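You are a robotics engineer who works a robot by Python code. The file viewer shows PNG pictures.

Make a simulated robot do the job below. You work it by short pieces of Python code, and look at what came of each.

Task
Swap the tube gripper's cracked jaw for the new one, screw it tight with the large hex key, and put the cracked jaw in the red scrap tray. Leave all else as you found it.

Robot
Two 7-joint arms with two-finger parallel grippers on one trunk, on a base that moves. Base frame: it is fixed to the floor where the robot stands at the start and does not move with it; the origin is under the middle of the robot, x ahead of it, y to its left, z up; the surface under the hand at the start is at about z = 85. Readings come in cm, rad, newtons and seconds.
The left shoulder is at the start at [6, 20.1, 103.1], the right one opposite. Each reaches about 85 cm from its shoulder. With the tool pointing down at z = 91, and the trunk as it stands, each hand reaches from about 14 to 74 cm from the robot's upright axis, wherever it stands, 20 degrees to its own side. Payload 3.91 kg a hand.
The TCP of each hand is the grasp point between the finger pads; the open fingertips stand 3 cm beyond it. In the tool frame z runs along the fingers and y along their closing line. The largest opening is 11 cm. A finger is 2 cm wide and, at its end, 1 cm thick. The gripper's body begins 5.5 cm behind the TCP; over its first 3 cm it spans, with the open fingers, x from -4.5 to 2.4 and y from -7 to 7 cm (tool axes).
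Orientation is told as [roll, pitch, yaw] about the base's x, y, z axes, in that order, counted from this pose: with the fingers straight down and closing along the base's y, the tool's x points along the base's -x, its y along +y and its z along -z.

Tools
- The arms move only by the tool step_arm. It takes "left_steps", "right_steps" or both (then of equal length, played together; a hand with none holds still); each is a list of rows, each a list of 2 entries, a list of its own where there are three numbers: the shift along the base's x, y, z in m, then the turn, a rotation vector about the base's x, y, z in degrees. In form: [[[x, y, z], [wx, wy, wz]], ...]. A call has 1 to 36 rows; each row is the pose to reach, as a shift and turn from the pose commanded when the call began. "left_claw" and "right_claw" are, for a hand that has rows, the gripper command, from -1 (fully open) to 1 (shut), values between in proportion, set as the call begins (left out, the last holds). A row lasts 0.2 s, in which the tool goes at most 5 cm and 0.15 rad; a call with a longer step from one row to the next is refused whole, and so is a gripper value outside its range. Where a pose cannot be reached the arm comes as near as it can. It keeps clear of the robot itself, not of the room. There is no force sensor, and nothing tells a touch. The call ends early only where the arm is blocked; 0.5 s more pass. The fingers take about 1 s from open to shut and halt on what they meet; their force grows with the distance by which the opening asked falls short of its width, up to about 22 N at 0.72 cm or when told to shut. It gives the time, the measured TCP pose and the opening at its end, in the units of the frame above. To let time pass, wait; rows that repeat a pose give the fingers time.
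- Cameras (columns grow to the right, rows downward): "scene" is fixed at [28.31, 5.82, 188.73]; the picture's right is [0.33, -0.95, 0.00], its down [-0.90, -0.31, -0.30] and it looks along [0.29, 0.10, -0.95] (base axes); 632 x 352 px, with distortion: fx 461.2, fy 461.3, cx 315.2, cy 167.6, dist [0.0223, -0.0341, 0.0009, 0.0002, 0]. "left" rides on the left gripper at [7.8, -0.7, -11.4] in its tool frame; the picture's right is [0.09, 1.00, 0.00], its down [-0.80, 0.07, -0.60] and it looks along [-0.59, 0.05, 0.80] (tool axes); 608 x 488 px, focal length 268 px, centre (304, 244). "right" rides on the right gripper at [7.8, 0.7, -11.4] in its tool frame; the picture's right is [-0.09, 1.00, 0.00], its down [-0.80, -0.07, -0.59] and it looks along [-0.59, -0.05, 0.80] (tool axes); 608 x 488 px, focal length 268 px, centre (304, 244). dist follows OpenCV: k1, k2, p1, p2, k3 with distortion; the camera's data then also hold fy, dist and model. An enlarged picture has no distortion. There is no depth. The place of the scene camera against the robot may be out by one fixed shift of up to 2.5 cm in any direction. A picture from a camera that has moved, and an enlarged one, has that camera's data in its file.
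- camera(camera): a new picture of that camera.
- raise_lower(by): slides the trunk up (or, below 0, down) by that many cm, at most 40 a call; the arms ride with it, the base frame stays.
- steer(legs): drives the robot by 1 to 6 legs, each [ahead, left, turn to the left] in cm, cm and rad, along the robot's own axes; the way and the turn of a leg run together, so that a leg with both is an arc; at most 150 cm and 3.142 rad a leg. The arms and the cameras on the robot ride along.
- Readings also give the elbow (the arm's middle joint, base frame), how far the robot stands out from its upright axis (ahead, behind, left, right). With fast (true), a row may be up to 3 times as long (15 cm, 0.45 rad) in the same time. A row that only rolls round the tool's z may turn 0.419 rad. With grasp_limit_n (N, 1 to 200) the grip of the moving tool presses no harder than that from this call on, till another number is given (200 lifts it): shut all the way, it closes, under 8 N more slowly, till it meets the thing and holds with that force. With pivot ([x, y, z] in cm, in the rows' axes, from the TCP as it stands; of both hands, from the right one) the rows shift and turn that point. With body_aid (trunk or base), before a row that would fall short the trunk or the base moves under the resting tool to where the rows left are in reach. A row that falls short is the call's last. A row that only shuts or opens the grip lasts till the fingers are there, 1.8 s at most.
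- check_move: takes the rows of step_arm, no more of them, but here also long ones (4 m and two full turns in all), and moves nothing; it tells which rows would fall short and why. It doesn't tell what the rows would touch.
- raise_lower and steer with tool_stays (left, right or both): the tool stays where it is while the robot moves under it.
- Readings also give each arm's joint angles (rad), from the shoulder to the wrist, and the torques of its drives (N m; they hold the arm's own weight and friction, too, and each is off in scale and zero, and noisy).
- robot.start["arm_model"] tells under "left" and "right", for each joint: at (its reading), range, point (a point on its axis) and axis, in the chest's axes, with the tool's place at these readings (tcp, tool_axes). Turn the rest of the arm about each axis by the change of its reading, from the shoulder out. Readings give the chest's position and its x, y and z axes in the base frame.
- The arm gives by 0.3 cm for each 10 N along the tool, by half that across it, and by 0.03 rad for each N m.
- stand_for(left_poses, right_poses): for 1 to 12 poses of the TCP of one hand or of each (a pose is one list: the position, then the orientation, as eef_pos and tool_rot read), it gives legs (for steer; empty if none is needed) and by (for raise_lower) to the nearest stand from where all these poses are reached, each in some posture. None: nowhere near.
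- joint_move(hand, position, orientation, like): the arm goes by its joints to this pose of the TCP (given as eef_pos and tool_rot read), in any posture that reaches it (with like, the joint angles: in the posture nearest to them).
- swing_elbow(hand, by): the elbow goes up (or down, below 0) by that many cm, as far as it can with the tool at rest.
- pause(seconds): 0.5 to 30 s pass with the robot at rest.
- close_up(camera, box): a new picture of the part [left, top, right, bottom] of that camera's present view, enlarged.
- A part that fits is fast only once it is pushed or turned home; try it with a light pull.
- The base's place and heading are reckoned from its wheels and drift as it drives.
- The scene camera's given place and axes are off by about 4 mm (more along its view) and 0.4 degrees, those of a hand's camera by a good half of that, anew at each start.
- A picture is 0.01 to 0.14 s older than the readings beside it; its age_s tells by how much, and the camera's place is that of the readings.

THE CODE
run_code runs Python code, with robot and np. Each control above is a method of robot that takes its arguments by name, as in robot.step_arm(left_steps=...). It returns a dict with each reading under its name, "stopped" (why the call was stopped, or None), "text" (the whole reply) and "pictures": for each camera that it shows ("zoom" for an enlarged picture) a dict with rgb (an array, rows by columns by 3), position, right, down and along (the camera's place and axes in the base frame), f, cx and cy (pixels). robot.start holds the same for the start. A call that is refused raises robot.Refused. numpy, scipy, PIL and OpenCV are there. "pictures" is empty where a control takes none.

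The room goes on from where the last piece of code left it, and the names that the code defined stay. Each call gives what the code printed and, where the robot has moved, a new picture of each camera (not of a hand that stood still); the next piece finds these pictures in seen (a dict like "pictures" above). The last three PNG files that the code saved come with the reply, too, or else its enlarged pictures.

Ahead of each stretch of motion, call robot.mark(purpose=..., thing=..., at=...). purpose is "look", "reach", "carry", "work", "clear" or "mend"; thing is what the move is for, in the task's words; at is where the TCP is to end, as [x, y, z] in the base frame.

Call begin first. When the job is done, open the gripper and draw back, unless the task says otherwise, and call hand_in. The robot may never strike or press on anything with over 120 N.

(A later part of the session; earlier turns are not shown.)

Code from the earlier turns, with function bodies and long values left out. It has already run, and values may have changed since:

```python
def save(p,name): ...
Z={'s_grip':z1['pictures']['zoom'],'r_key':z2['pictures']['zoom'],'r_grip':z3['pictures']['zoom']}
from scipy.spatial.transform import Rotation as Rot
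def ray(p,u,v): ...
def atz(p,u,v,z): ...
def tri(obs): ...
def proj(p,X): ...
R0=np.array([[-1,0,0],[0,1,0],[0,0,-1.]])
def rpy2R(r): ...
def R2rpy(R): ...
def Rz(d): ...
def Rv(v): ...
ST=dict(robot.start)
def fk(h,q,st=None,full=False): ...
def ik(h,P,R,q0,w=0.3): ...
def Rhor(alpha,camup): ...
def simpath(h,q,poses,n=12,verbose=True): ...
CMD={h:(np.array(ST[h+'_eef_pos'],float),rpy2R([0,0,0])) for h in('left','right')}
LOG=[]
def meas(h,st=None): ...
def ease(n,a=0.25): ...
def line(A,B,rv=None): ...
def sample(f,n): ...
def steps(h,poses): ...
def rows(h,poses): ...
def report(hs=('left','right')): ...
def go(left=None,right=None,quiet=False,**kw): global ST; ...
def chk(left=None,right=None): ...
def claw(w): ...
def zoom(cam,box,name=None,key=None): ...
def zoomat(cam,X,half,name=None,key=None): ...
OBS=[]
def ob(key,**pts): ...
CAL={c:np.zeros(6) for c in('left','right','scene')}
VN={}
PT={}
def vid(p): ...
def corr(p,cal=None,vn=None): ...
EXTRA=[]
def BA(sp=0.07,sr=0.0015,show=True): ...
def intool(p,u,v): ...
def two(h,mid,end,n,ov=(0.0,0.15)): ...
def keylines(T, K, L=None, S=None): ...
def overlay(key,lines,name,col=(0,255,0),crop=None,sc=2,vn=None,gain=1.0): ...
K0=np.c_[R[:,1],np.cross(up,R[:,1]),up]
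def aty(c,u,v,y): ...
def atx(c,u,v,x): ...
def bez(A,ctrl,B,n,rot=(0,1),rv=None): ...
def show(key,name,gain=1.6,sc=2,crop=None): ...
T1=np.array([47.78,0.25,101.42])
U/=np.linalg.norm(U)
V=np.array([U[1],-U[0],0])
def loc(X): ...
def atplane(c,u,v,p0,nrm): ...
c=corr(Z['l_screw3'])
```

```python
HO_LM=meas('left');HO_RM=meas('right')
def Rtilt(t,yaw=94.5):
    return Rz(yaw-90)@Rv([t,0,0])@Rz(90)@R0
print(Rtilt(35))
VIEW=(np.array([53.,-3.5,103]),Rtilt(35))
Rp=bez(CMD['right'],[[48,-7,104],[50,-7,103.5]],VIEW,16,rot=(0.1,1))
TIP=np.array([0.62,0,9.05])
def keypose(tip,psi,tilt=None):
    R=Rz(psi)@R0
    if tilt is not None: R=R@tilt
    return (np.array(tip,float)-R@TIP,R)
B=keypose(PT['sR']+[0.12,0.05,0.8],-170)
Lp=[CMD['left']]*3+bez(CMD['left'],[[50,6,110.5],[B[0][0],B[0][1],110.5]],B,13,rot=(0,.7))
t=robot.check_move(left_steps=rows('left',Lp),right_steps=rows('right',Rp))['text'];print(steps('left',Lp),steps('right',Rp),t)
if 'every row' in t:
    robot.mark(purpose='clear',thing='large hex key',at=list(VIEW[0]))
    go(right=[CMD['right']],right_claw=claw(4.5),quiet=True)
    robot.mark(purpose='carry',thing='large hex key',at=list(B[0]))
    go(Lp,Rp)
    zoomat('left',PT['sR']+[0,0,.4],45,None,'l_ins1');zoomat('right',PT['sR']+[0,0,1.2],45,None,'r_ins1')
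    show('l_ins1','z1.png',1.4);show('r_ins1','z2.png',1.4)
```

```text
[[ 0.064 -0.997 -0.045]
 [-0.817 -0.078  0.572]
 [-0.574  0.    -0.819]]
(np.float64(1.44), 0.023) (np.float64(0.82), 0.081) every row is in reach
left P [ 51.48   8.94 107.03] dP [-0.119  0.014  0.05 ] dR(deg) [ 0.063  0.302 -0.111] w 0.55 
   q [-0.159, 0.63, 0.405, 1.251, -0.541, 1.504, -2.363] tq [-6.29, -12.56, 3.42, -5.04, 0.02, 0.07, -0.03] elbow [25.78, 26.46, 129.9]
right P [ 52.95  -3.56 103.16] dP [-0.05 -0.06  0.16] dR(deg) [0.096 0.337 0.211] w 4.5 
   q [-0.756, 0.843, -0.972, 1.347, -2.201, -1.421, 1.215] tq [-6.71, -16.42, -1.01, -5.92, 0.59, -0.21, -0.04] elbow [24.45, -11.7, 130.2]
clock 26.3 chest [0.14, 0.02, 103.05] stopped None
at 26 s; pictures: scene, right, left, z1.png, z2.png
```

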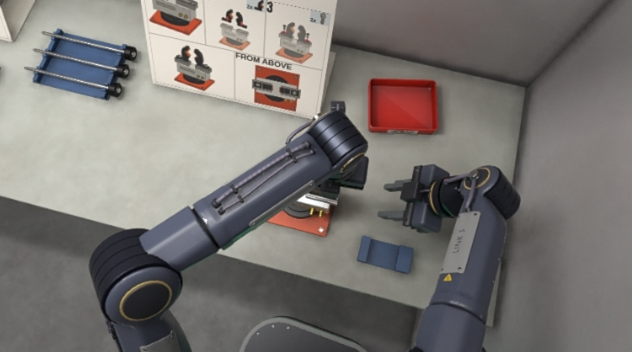

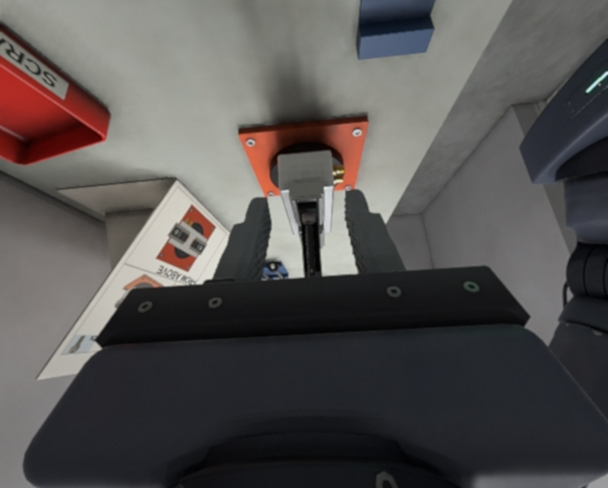

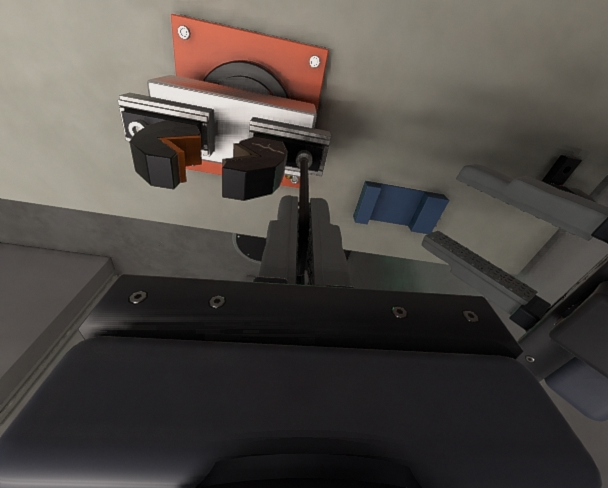

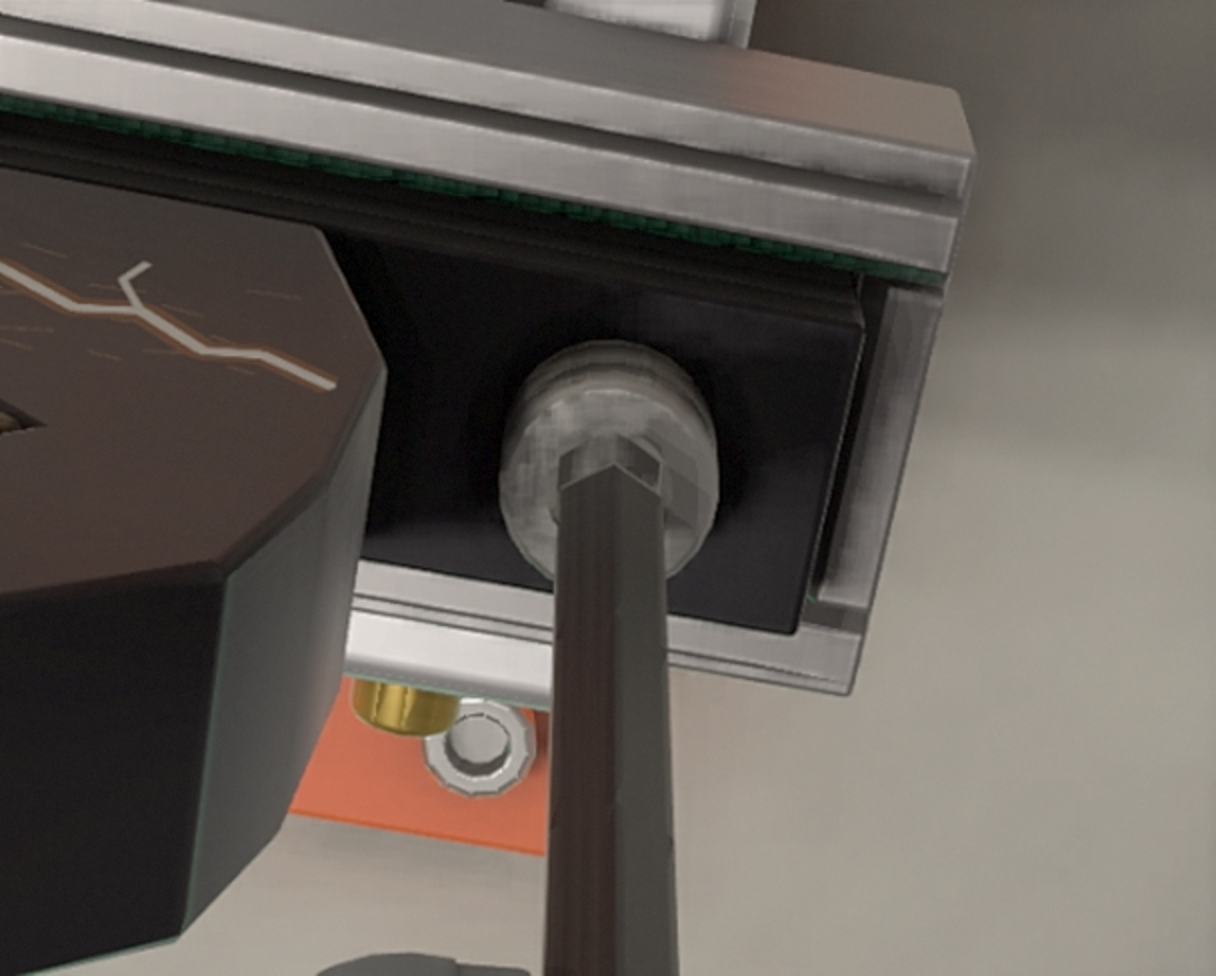

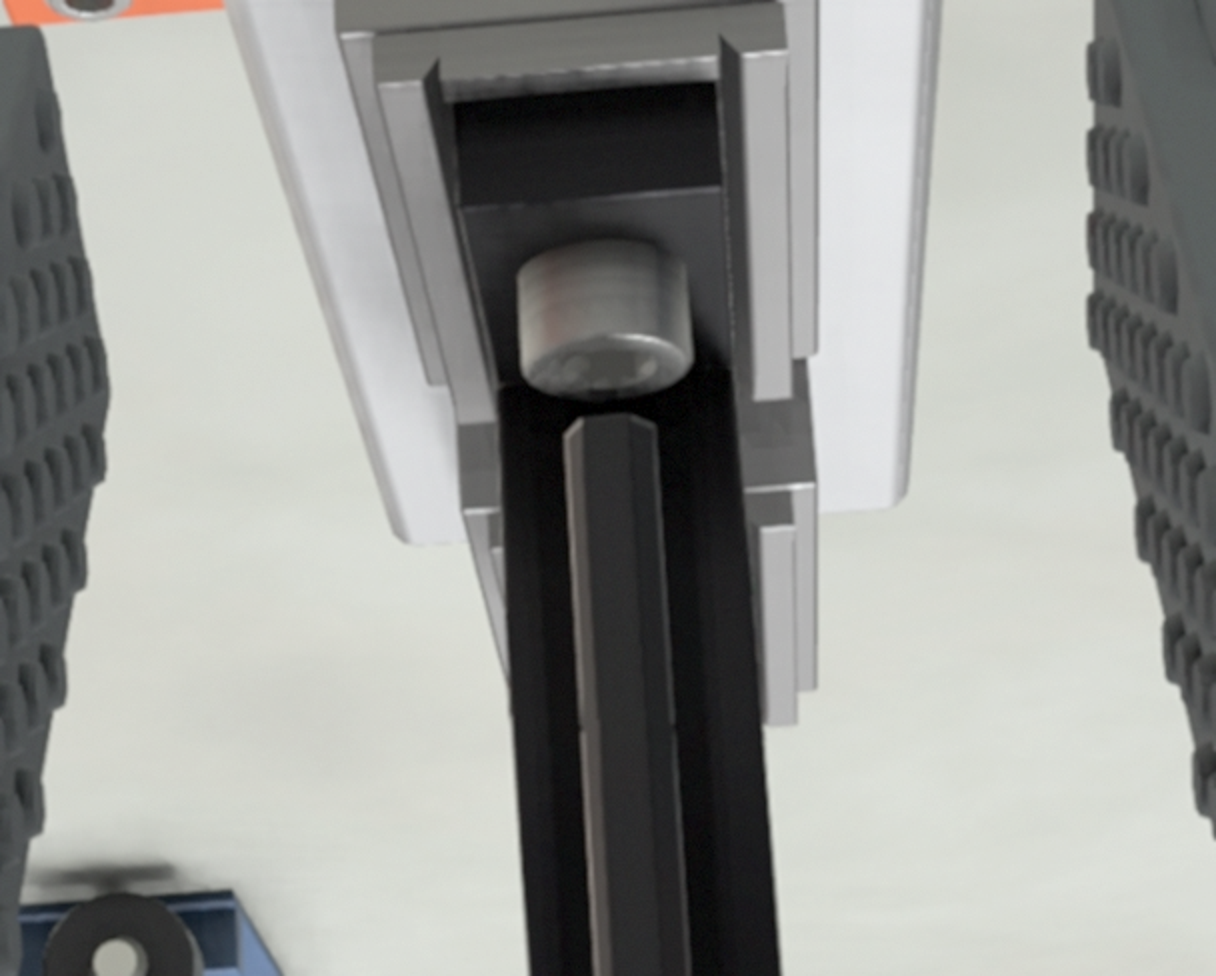

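```python
zoom('right',[230,105,380,205],None,'r_fix5');zoom('left',[165,5,335,140],None,'l_fix5')
ob('l_ins1',sR=(305,244.5,1.5),pNR=(240,374),tip1=(305,256,2))
ob('r_ins1',sR=(304,184,1),tip1=(305.2,215.5,1))
show('r_fix5','z1.png',1.0,1);show('l_fix5','z2.png',1.0,1)
zoom('right',[265,190,355,285],None,'r_key6');show('r_key6','z3.png',1.8,2)
cl,cr=corr(Z['l_ins1']),corr(Z['r_ins1'])
h=tri([(cl,305,244.5),(cr,304,184)]);k=tri([(cl,305,256),(cr,305.2,215.5)]);print(h,k,k[0]-h[0])
```

```text
(array([52.226,  8.941, 97.36 ]), [0.024, 0.024]) (array([52.253,  8.952, 97.867]), [0.037, 0.037]) [0.026 0.011 0.507]
at 26 s; pictures: z1.png, z2.png, z3.png
```

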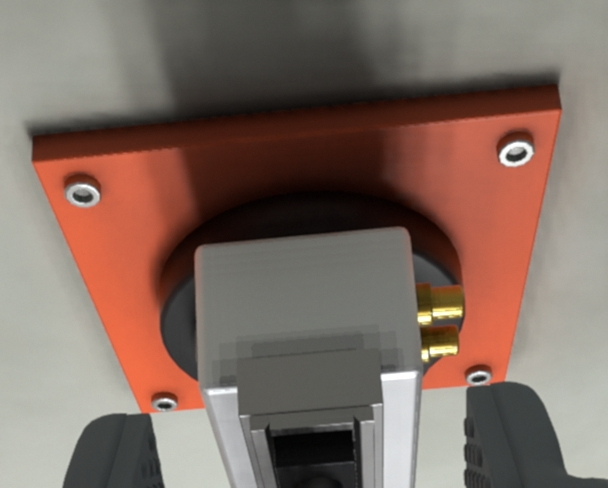

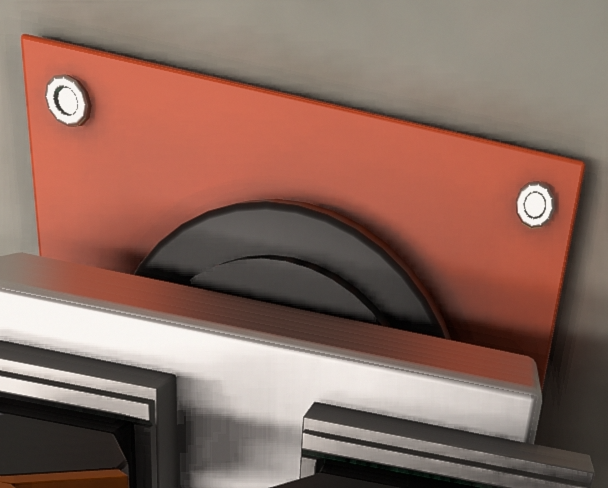

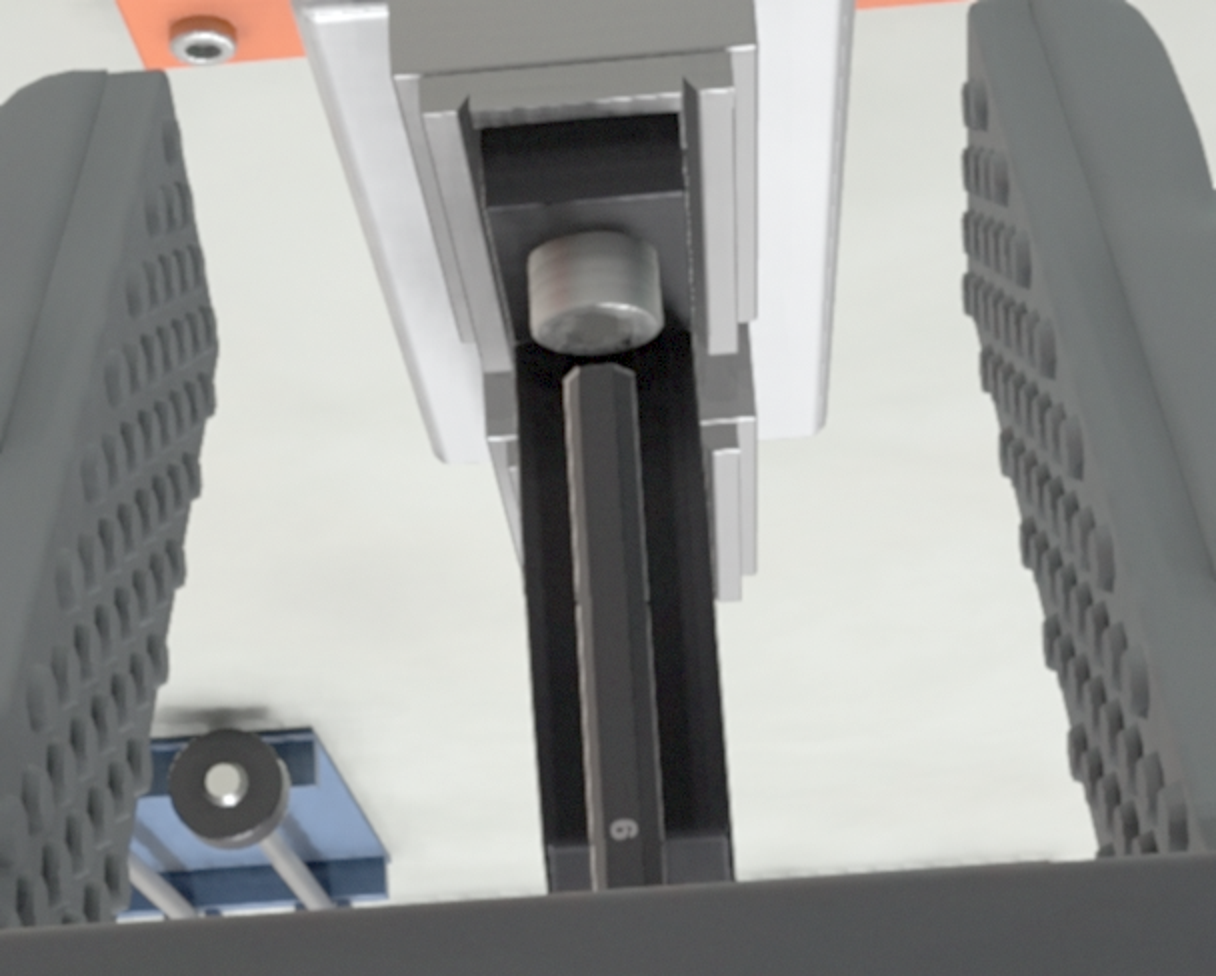

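```python
ob('r_fix5',pFR=(83,192),pNR=(516,153),pFL=(164,403),pNL=(479,377),cNR=(561,110,2))
ob('l_fix5',pFL=(66,100),pFR=(535,204))
BA(sp=0.1)
P,R=meas('left');vn=VN[vid(Z['l_ins1'])]
print('tip in left tool',Rot.from_rotvec(-vn[3:]).as_matrix().dot(PT['tip1']-P-vn[:3])@R,'tip-head',PT['tip1']-PT['sR'])
def circle(Cn,r,ax=None,n=40):
    return [Cn+r*np.array([np.cos(a),np.sin(a),0]) for a in np.linspace(0,2*np.pi,n+1)]
def hexa(Cn,r,ang): return [Cn+r*np.array([np.cos(a),np.sin(a),0]) for a in np.radians(ang+np.arange(0,361,60))]
Kn=np.c_[-R[:,0],R[:,1],-R[:,2]]
L=keylines(PT['tip1'],Kn)+[circle(PT['sR'],.62)]
overlay('l_ins1',L,'z1.png',gain=1.4,crop=(200,140,420,400),sc=4);overlay('r_key6',L,'z2.png',gain=1.6,crop=(200,90,420,460),sc=3)
overlay('l_screw3',[circle(PT['sR'],.62),hexa(PT['sR']-[0,0,.36],.33,10)],'z3.png',gain=.7,crop=(205,175,335,305),sc=7)
```

```text
cost 61.644672299281694 n 188
left [-0.037 -0.036 -0.101] [0.255 0.065 0.04 ]
right [-0.066  0.052 -0.194] [ 0.035 -0.146  0.049]
scene [1.701 0.033 0.592] [-0.362 -0.009 -0.072]
('left', np.float64(34.1), np.float64(26.9), np.float64(123.08)) [-0.082  0.07  -0.029] [ 0.004  0.041 -0.001]
('right', np.float64(42.94), np.float64(3.45), np.float64(100.73)) [ 0.088 -0.082  0.059] [-0.004 -0.004 -0.008]
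('left', np.float64(56.56), np.float64(20.3), np.float64(127.39)) [ 0.    -0.082  0.059] [-0.021  0.012  0.004]
('left', np.float64(56.66), np.float64(20.36), np.float64(127.56)) [-0.068 -0.054 -0.057] [-0.018  0.044  0.028]
('left', np.float64(55.01), np.float64(0.63), np.float64(121.9)) [0.078 0.138 0.021] [ 0.028 -0.019 -0.005]
('left', np.float64(59.18), np.float64(10.79), np.float64(118.38)) [-0.064  0.066  0.027] [ 0.005 -0.062 -0.023]
('right', np.float64(53.4), np.float64(-16.29), np.float64(108.14)) [-0.033 -0.088 -0.04 ] [ 0.005 -0.037 -0.01 ]
('right', np.float64(29.68), np.float64(-3.76), np.float64(127.5)) [ 0.042  0.003 -0.01 ] [ 0.024  0.016 -0.035]
('right', np.float64(47.06), np.float64(-13.35), np.float64(96.53)) [ 0.089  0.01  -0.038] [-0.001 -0.003 -0.003]
('right', np.float64(42.97), np.float64(3.53), np.float64(108.57)) [-0.053  0.027  0.01 ] [ 0.001  0.006 -0.003]
A3 [48.34  -8.62  87.069]
B1 [42.373 -2.655 87.06 ]
B2 [42.228 -0.86  87.062]
B3 [47.677 -0.398 87.05 ]
B4 [47.843 -2.199 87.061]
T1f [ 52.61   14.059 103.521]
T1n [ 50.702  13.888 103.575]
T2f [ 52.707  12.683 103.537]
T2n [ 50.836  12.534 103.569]
T3f [ 52.865  11.122 102.051]
T3n [ 50.97   10.934 102.134]
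cNL [43.657 22.312 85.913]
cNR [44.793  7.413 86.138]
pFL [57.401 22.19  86.428]
pFR [58.397  9.641 86.447]
pNL [44.878 21.157 86.503]
pNR [45.863  8.627 86.529]
sL [51.064 21.772 97.242]
sR [52.1    9.036 97.276]
se0 [ 44.542   0.251 110.401]
six [44.087 -6.085 87.754]
tip0 [ 47.793   0.39  101.448]
tip1 [52.133  9.046 97.793]
tip in left tool [0.749 0.101 9.261] tip-head [0.033 0.01  0.517]
at 26 s; pictures: z1.png, z2.png, z3.png
```

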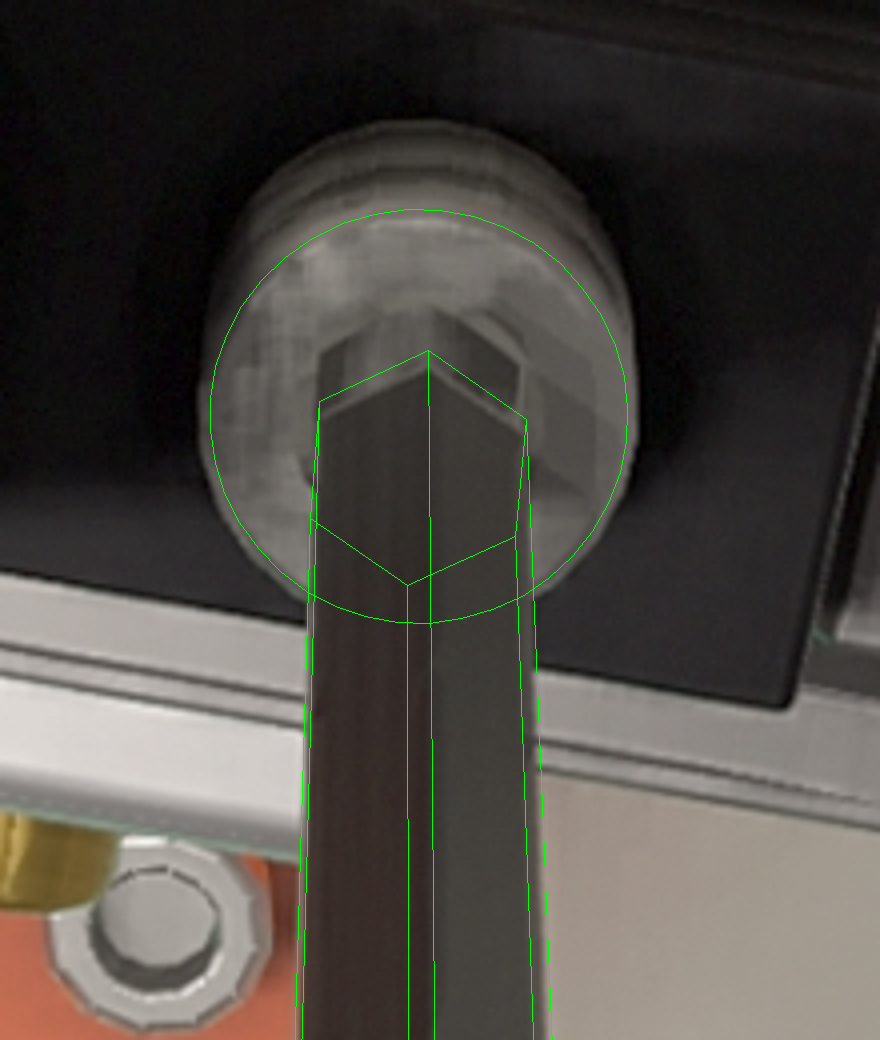

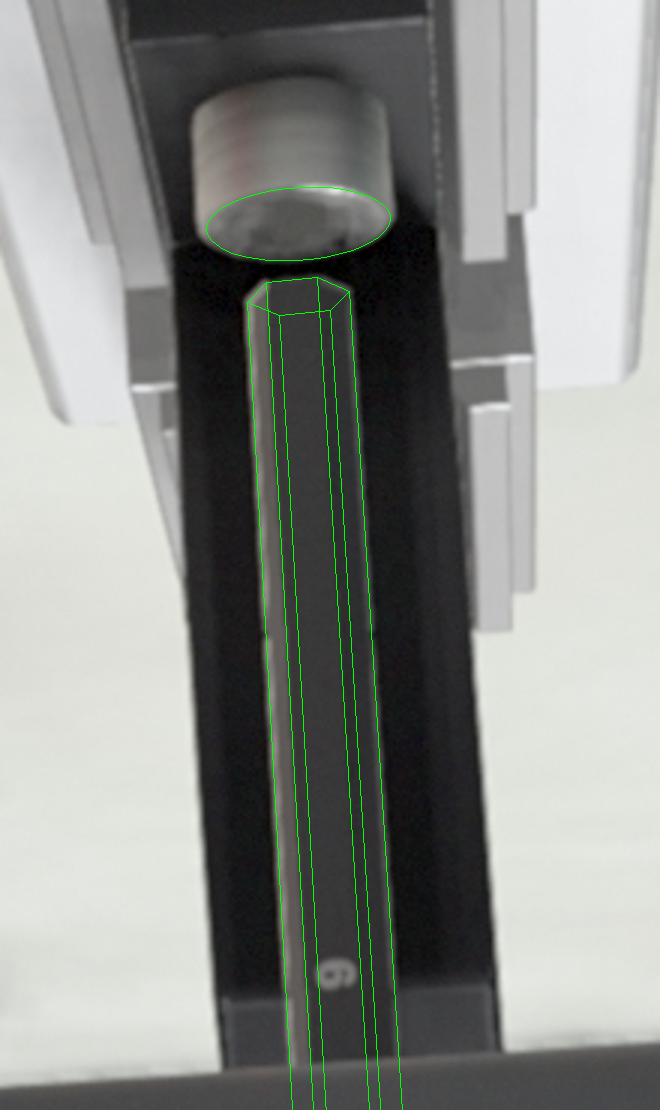

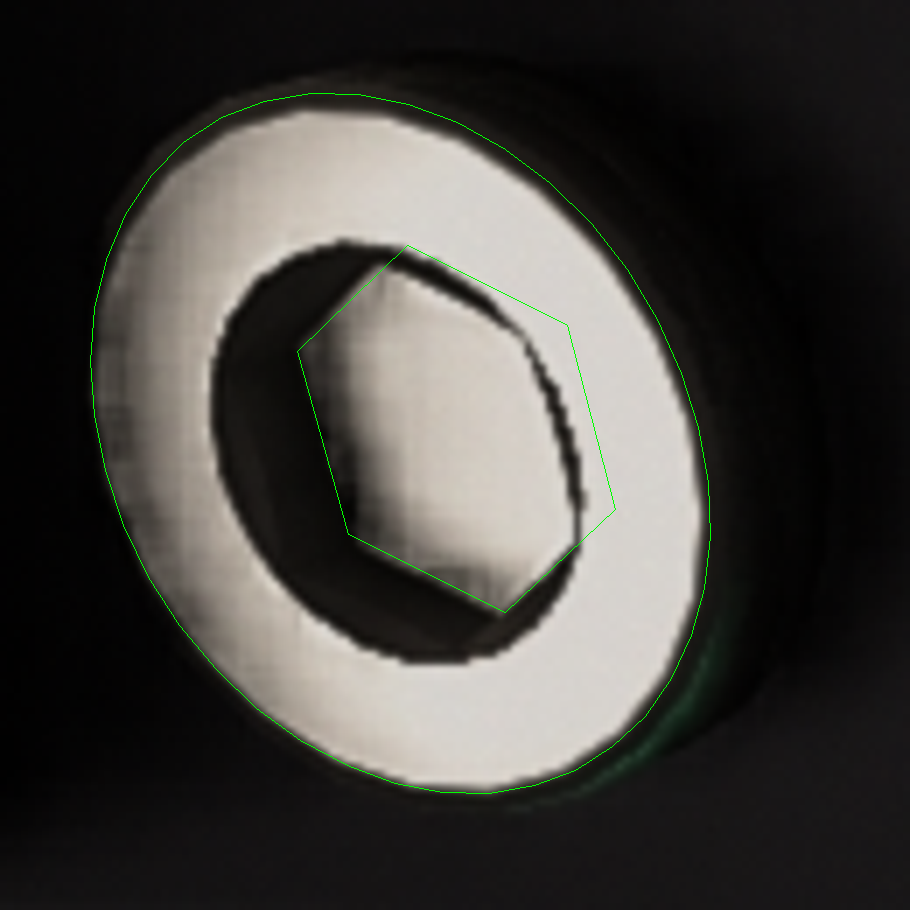

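```python
def fingercon(key,a,b):
    p=Z[key];P,R=meas(p['cam'],p['st'])
    def e(cal,vn,pt):
        q=corr(p,cal[p['cam']],np.zeros(6));X=[]
        for uv in(a,b):
            o,d=ray(q,*uv);o=R.T@(o-P);d=R.T@d;X.append(o+d*(3-o[2])/d[2])
        return np.array([(X[0][1]+X[1][1])/2/0.015,((X[0][0]+X[1][0])/2-1.0)/0.05,(X[0][0]-X[1][0])/0.03])
    return e
EXTRA[:]=[fingercon('l_ho3',(185.5,121),(417.5,141)),fingercon('r_key2',(149,286),(435,261)),fingercon('r_key4',(188,124),(392,105))]
OBS[:]=[o for o in OBS if not(o[0]=='l_ins1' and o[1]=='tip1') and not(o[0]=='r_fix5' and o[1]=='cNR')];ob('l_ins1',tip1=(305,259.5,2))
BA(sp=0.1,show=False);print(CAL,[e(CAL,VN,PT) for e in EXTRA])
P,R=meas('left');vn=VN[vid(Z['l_ins1'])];print(vn)
tt=Rot.from_rotvec(-vn[3:]).as_matrix().dot(PT['tip1']-P-vn[:3])@R
print('tip in left tool',tt,'tip-head',PT['tip1']-PT['sR'],'sR',PT['sR'])
```

```text
{'left': array([-0.122, -0.235, -0.053,  0.003,  0.002,  0.001]), 'right': array([-0.096,  0.01 , -0.107,  0.001, -0.003,  0.002]), 'scene': array([ 1.648, -0.071,  0.767, -0.007,  0.   , -0.001])} [array([ 0.439, -1.405,  0.55 ]), array([ 3.265,  0.701, -1.046]), array([-3.195, -0.218, -1.16 ])]
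[-0.102  0.004  0.04   0.    -0.001 -0.   ]
tip in left tool [0.824 0.025 9.388] tip-head [0.021 0.002 0.526] sR [52.13   9.07  97.152]
at 26 s; pictures: none, as the robot has not moved
```

```python
TIP=np.array([0.76,0.02,9.3])
def shift(h,d): return (CMD[h][0]+np.array(d,float),CMD[h][1])
B=shift('left',[-0.02,0,-0.9])
robot.mark(purpose='work',thing='screw of the cracked jaw',at=list(B[0]))
go(left=sample(line(CMD['left'],B),4))
RB=[265,190,355,285]
def look(tag,gl=1.5,left=True):
    zoom('right',RB,None,'r_'+tag);show('r_'+tag,'z1.png',1.8,2,crop=(150,20,450,470))
    if left: zoom('left',[259,125,349,215],None,'l_'+tag);show('l_'+tag,'z2.png',gl,2,crop=(150,60,450,460))
look('in1')
```

```text
left P [ 51.5    8.82 106.19] dP [-0.079 -0.106  0.11 ] dR(deg) [ 0.063  0.302 -0.111] w 0.55 
   q [-0.152, 0.637, 0.401, 1.271, -0.545, 1.48, -2.36] tq [-5.62, -12.9, 3.45, -4.66, 0.0, -0.19, -0.04] elbow [25.86, 26.44, 129.61]
clock 27.3 chest [0.13, 0.03, 103.05] stopped None
at 27 s; pictures: scene, left, z1.png, z2.png
```

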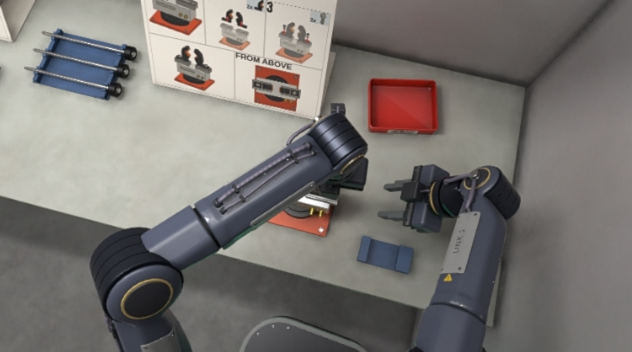

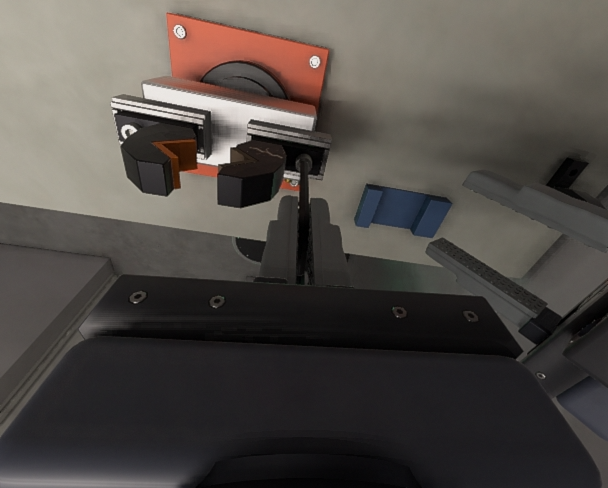

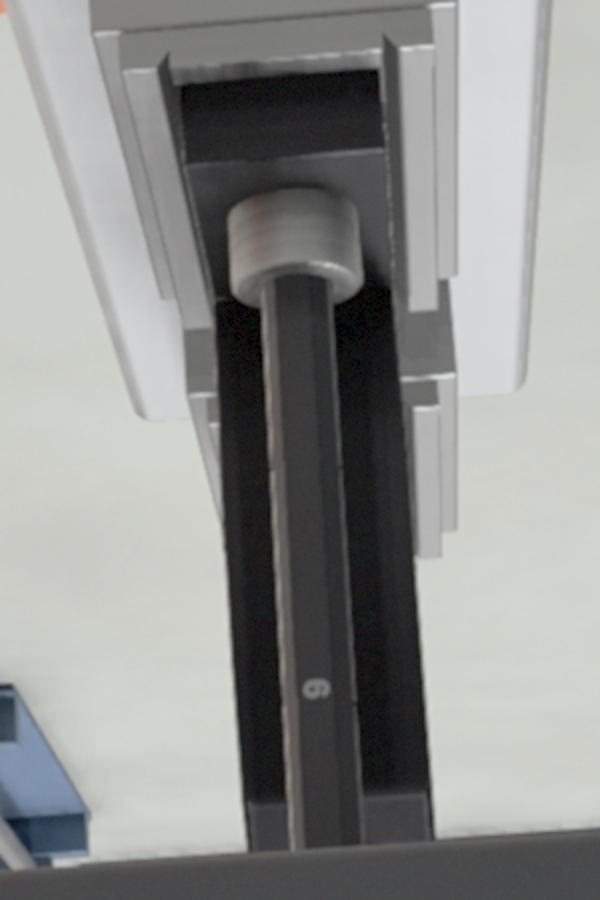

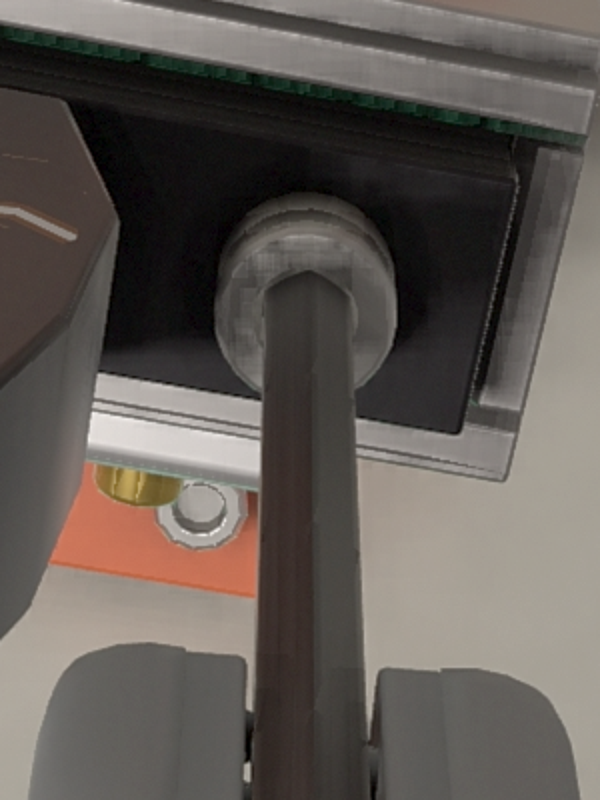

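```python
c=corr(Z['r_in1'],vn=VN[vid(Z['r_ins1'])]);ys=PT['sR'][1]-0.3
a=aty(c,311.5,414.5,ys);b=aty(c,308,364.5,ys);print('six moved',b-a,'depth',-(b-a)[2]-0.526)
PSI=-170.
AX=CMD['left'][0]+CMD['left'][1]@TIP;print('commanded tip',AX)
def turn(psi0,psi1,z0,z1,ax=None,maxstep=8.4,n=None):
    ax=AX if ax is None else ax
    n=n or max(2,int(np.ceil(abs(psi1-psi0)/maxstep*1.2)))
    if n>36 or abs(psi1-psi0)/n>maxstep/1.2: ss=np.arange(1,min(n,36)+1)/min(n,36)
    else: ss=ease(n,.2)
    return [keypose([ax[0],ax[1],z0+(z1-z0)*s],psi0+(psi1-psi0)*s) for s in ss]
Lp=turn(-170,-135,AX[2],AX[2],n=7);print(steps('left',Lp))
go(left=Lp);PSI=-135
look('t1')
```

```text
six moved [ 0.004  0.    -0.971] depth 0.44456577636389816
commanded tip [52.331  9.038 96.78 ]
(np.float64(0.08), 0.102)
left P [ 51.57   8.48 106.01] dP [-0.21  -0.035 -0.07 ] dR(deg) [-0.04   0.122 -0.046] w 0.55 
   q [-0.227, 0.63, 0.284, 1.26, -0.482, 1.457, -1.784] tq [-6.54, -13.26, 4.08, -4.89, 0.28, -0.43, -0.07] elbow [25.43, 25.21, 130.65]
clock 29.3 chest [0.14, 0.03, 103.05] stopped None
at 29 s; pictures: scene, left, z1.png, z2.png
```

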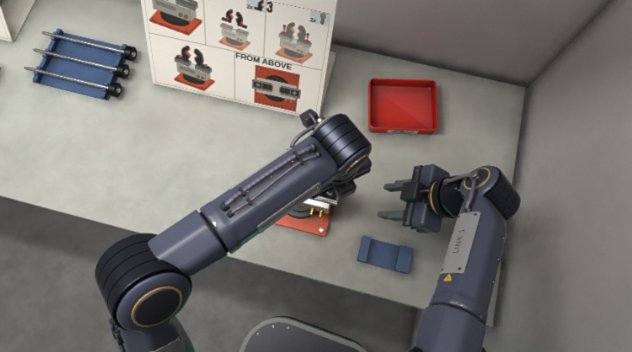

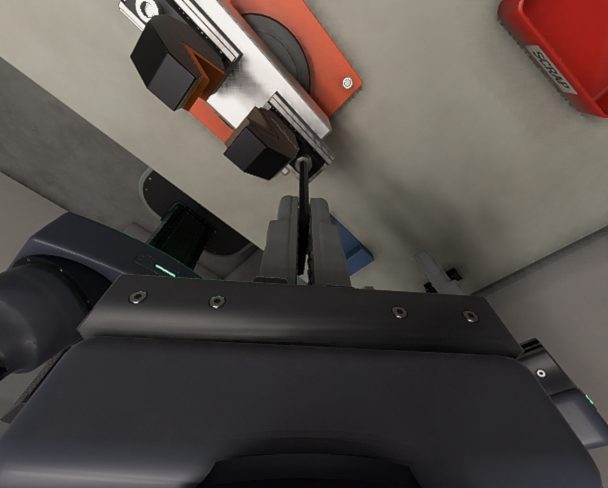

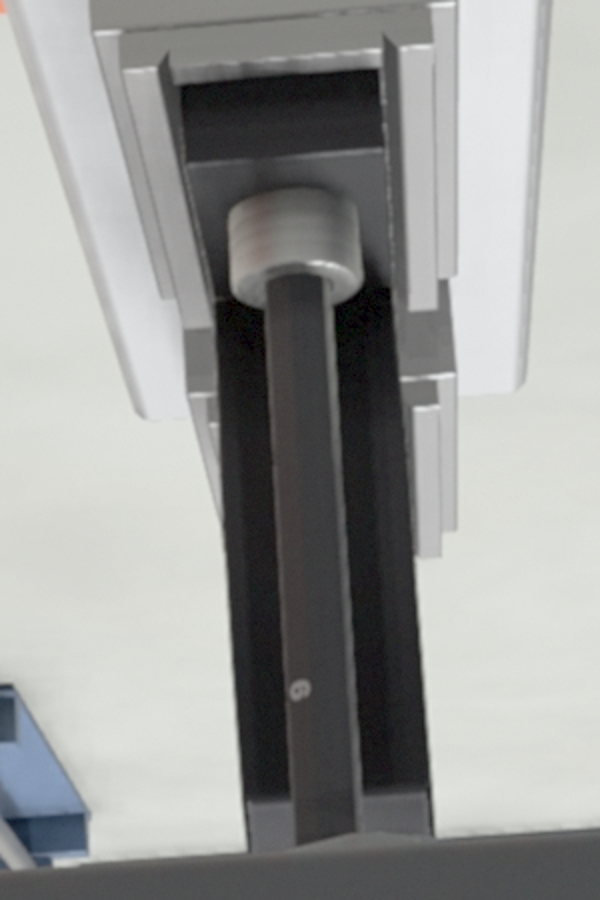

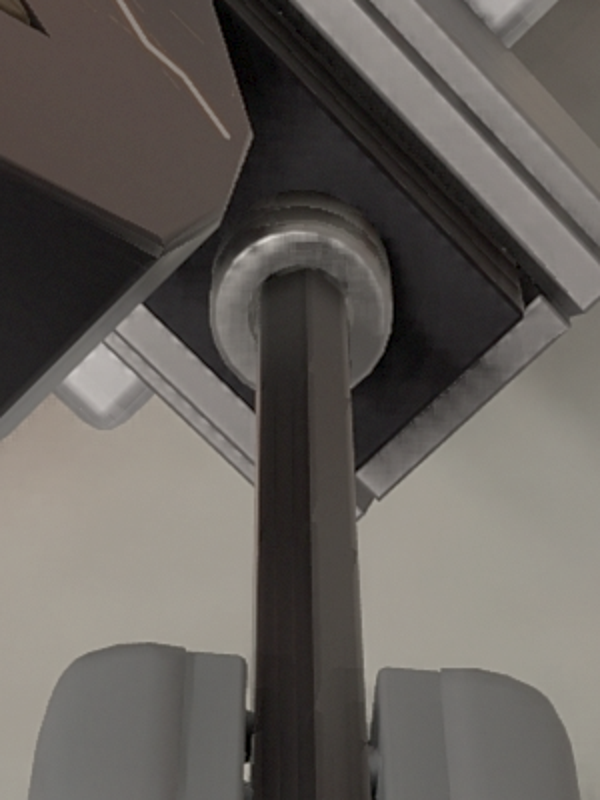

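```python
Lp=turn(-135,10,AX[2],AX[2]+0.06);t=robot.check_move(left_steps=rows('left',Lp))['text'];print(steps('left',Lp),t)
if 'every row' in t:
    go(left=Lp);PSI=10;AX[2]+=0.06
    look('t2')
```

```text
(np.float64(0.11), 0.141) every row is in reach
left P [ 52.88   9.14 106.17] dP [-0.203 -0.01   0.03 ] dR(deg) [0.119 0.312 0.198] w 0.55 
   q [-0.506, 0.654, -0.222, 1.204, -0.204, 1.417, 0.543] tq [-6.55, -12.36, 1.79, -5.76, 0.18, -0.33, -0.01] elbow [23.98, 19.96, 131.6]
clock 33.8 chest [0.14, 0.03, 103.05] stopped None
at 34 s; pictures: scene, left, z1.png, z2.png
```

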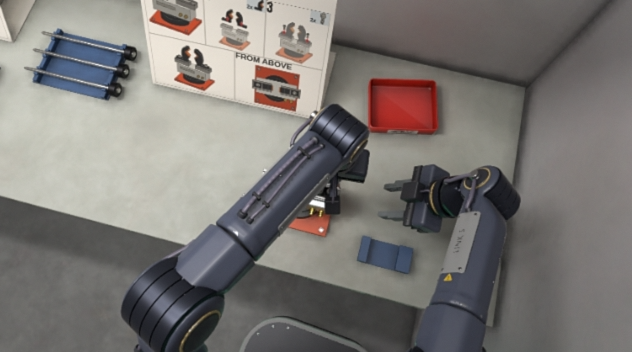

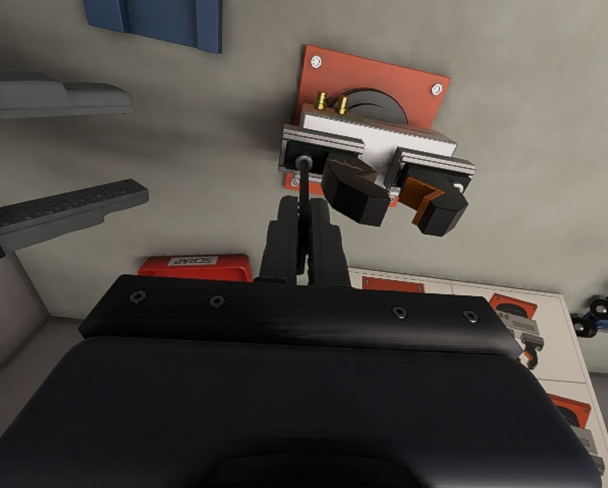

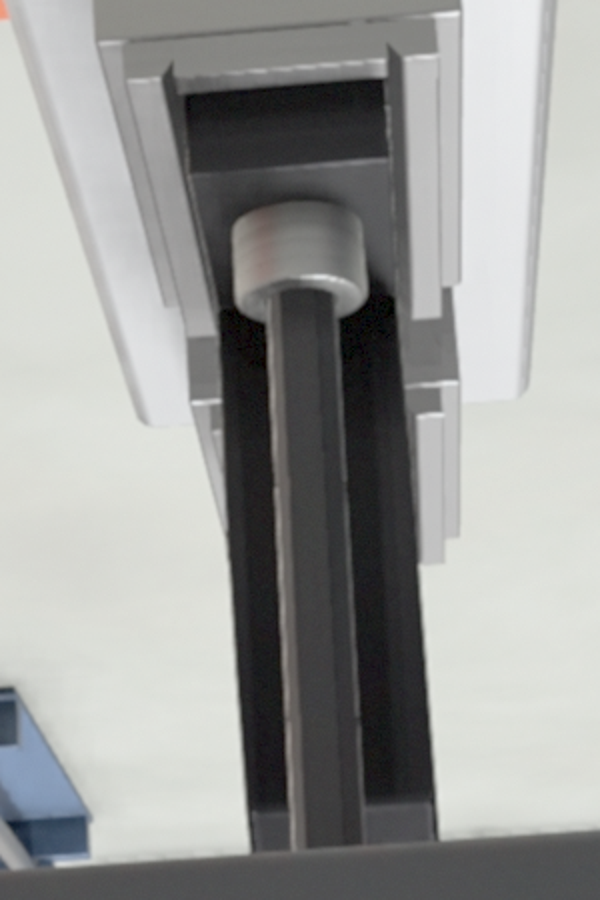

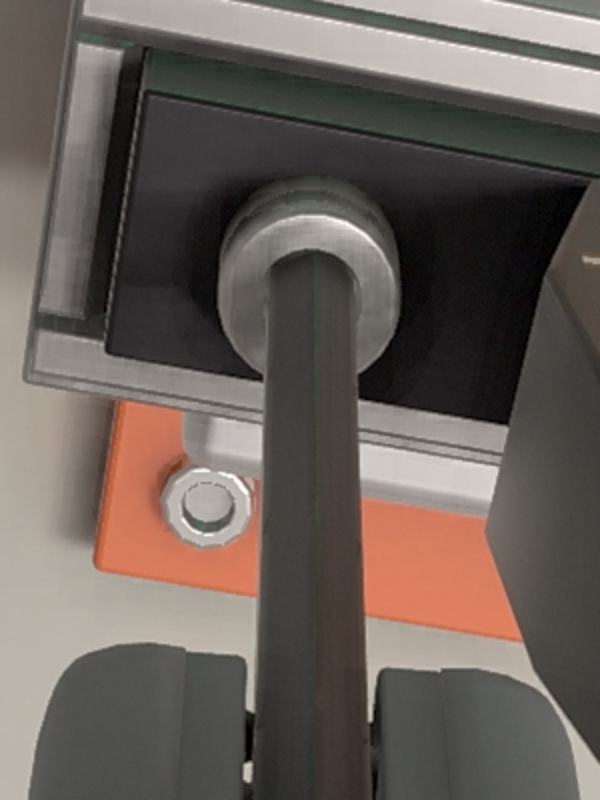

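```python
AX[0]-=0.06
A=turn(10,110,AX[2],AX[2]+0.035);AX[2]+=0.035
A+=[keypose(AX,106)]+[keypose(AX+[0,0,dz],106) for dz in(0.35,0.9,1.4)]
Bk=turn(106,-195,AX[2]+1.5,AX[2]+1.5,n=17)
Lp=A+Bk;print(len(Lp),steps('left',Lp))
t=robot.check_move(left_steps=rows('left',Lp))['text'];print(t)
if 'every row' in t:
    try:
        go(left=Lp);PSI=-195
        look('u1')
    except robot.Refused as e: print('refused',e)
```

```text
36 (np.float64(0.55), 0.309)
every row is in reach
refused row 20 steps farther than a row can; nothing moved
at 34 s; pictures: scene
```

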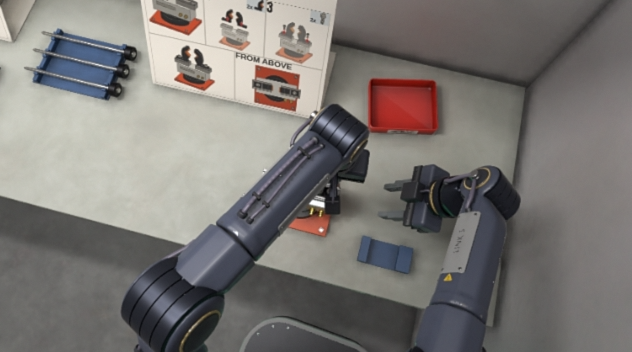

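```python
A=A[:-1]+[keypose(AX+[0,0,1.5],106)]
go(left=A,quiet=True)
def rollback(psi0,psi1,n=18):
    global ST
    tip=CMD['left'][0]+CMD['left'][1]@TIP;pv=CMD['left'][1]@TIP;ss=ease(n,.2)
    try:
        r=robot.step_arm(left_steps=[[[0,0,0],[0,0,float((psi1-psi0)*s)]] for s in ss],pivot=[float(pv[0]),float(pv[1]),0.0])
        ST={**ST,**r};CMD['left']=keypose(tip,psi1);LOG.append(({k:v for k,v in r.items() if k!='pictures'},dict(CMD)))
        if r['stopped'] or 'short' in r['text']: print('!!!',r['text'])
        print('pivot roll');report(['left'])
    except robot.Refused as e:
        print('refused',e)
        go(left=[keypose(tip,psi0+(psi1-psi0)*s) for s in ease(22,.2)],fast=True)
rollback(106,-195);PSI=-195
look('u1')
```

```text
refused row 3 steps farther than a row can; nothing moved
left P [ 51.42   9.29 107.7 ] dP [-0.122  0.036  0.025] dR(deg) [ 0.13   0.262 -0.16 ] w 0.55 
   q [-0.106, 0.635, 0.496, 1.239, -0.583, 1.543, -2.78] tq [-5.92, -13.33, 3.67, -4.28, 0.04, -0.08, 0.0] elbow [25.98, 27.32, 129.28]
clock 42.7 chest [0.14, 0.03, 103.05] stopped None
at 43 s; pictures: scene, left, z1.png, z2.png
```

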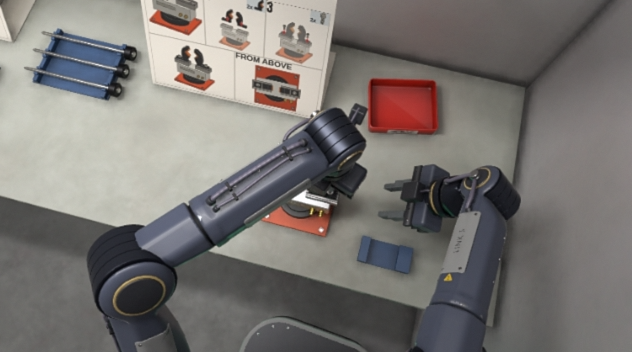

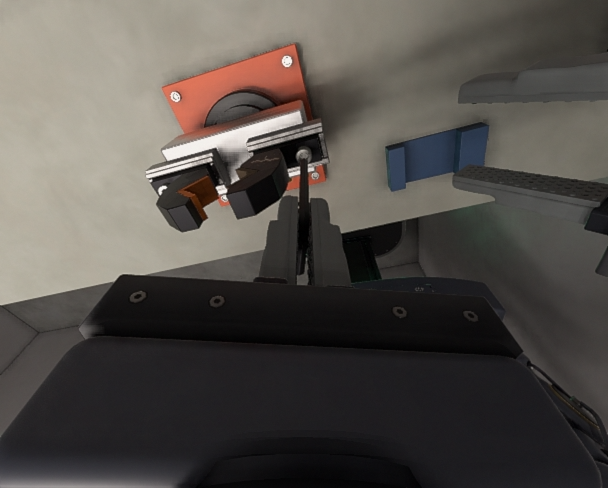

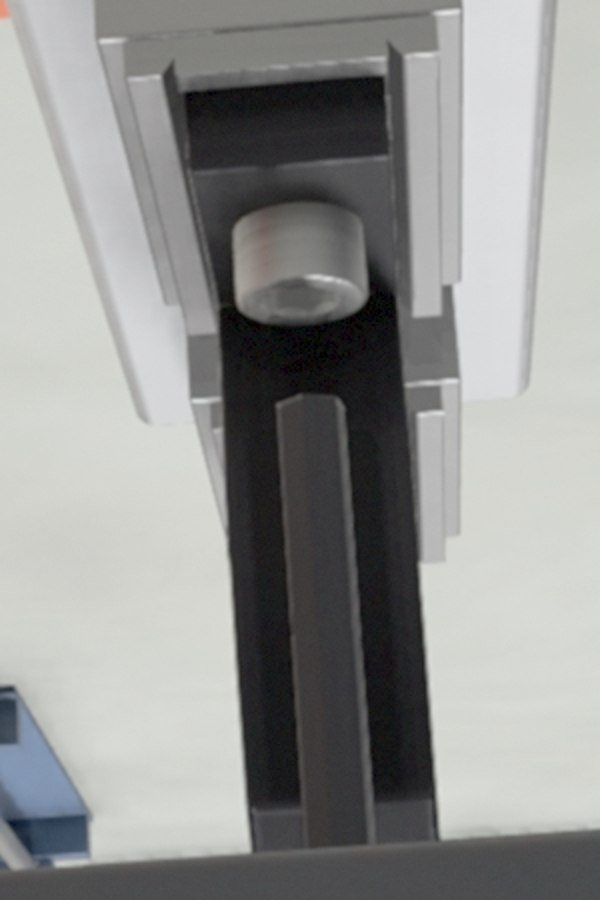

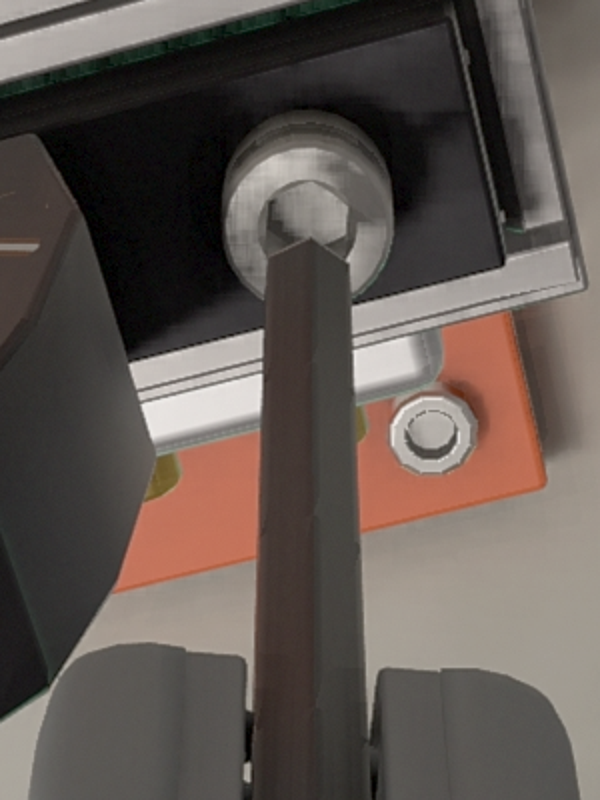

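```python
def L2(u,v): return (150+u/2,60+v/2)
def R2(u,v): return (150+u/2,20+v/2)
def rel(tag,vl,hl,kr,hr):
    cl,cr=corr(Z['l_'+tag]),corr(Z['r_'+tag]);P,R=meas('left',Z['l_'+tag]['st'])
    h,e1=tri([(cl,*hl),(cr,*hr)])
    cl2=dict(cl,position=cl['position']-0.3464*R[:,0]);k,e2=tri([(cl2,*vl),(cr,*kr)])
    print('head',h,e1,'tip',k,e2,'tip-head',k-h,'tip in tool',R.T@(k-P));return h,k
for k,uv in(('l_ins1',(308,231)),('l_u1',L2(310,237))):
    o,d=intool(Z[k],*uv);print(k,o+d*(9.3-o[2])/d[2])
h,k=rel('u1',L2(310,237),L2(308,226),R2(311,407),R2(302,301))
Z['l_u1b']=zoom('left',[279,132,329,172]);p=Z['l_u1b']
P,R=meas('left')
overlay('l_u1b',[circle(h,.62),hexa(h-[0,0,.38],.33,105)],'z1.png',gain=1.3,crop=(150,100,460,420),sc=3)
```

```text
l_ins1 [1.187 0.027 9.3  ]
l_u1 [ 1.127 -0.116  9.3  ]
head [52.129  9.202 97.232] [0.06, 0.06] tip [52.101  9.224 98.372] [0.05, 0.05] tip-head [-0.028  0.022  1.14 ] tip in tool [ 0.721 -0.105  9.324]
at 43 s; pictures: z1.png
```

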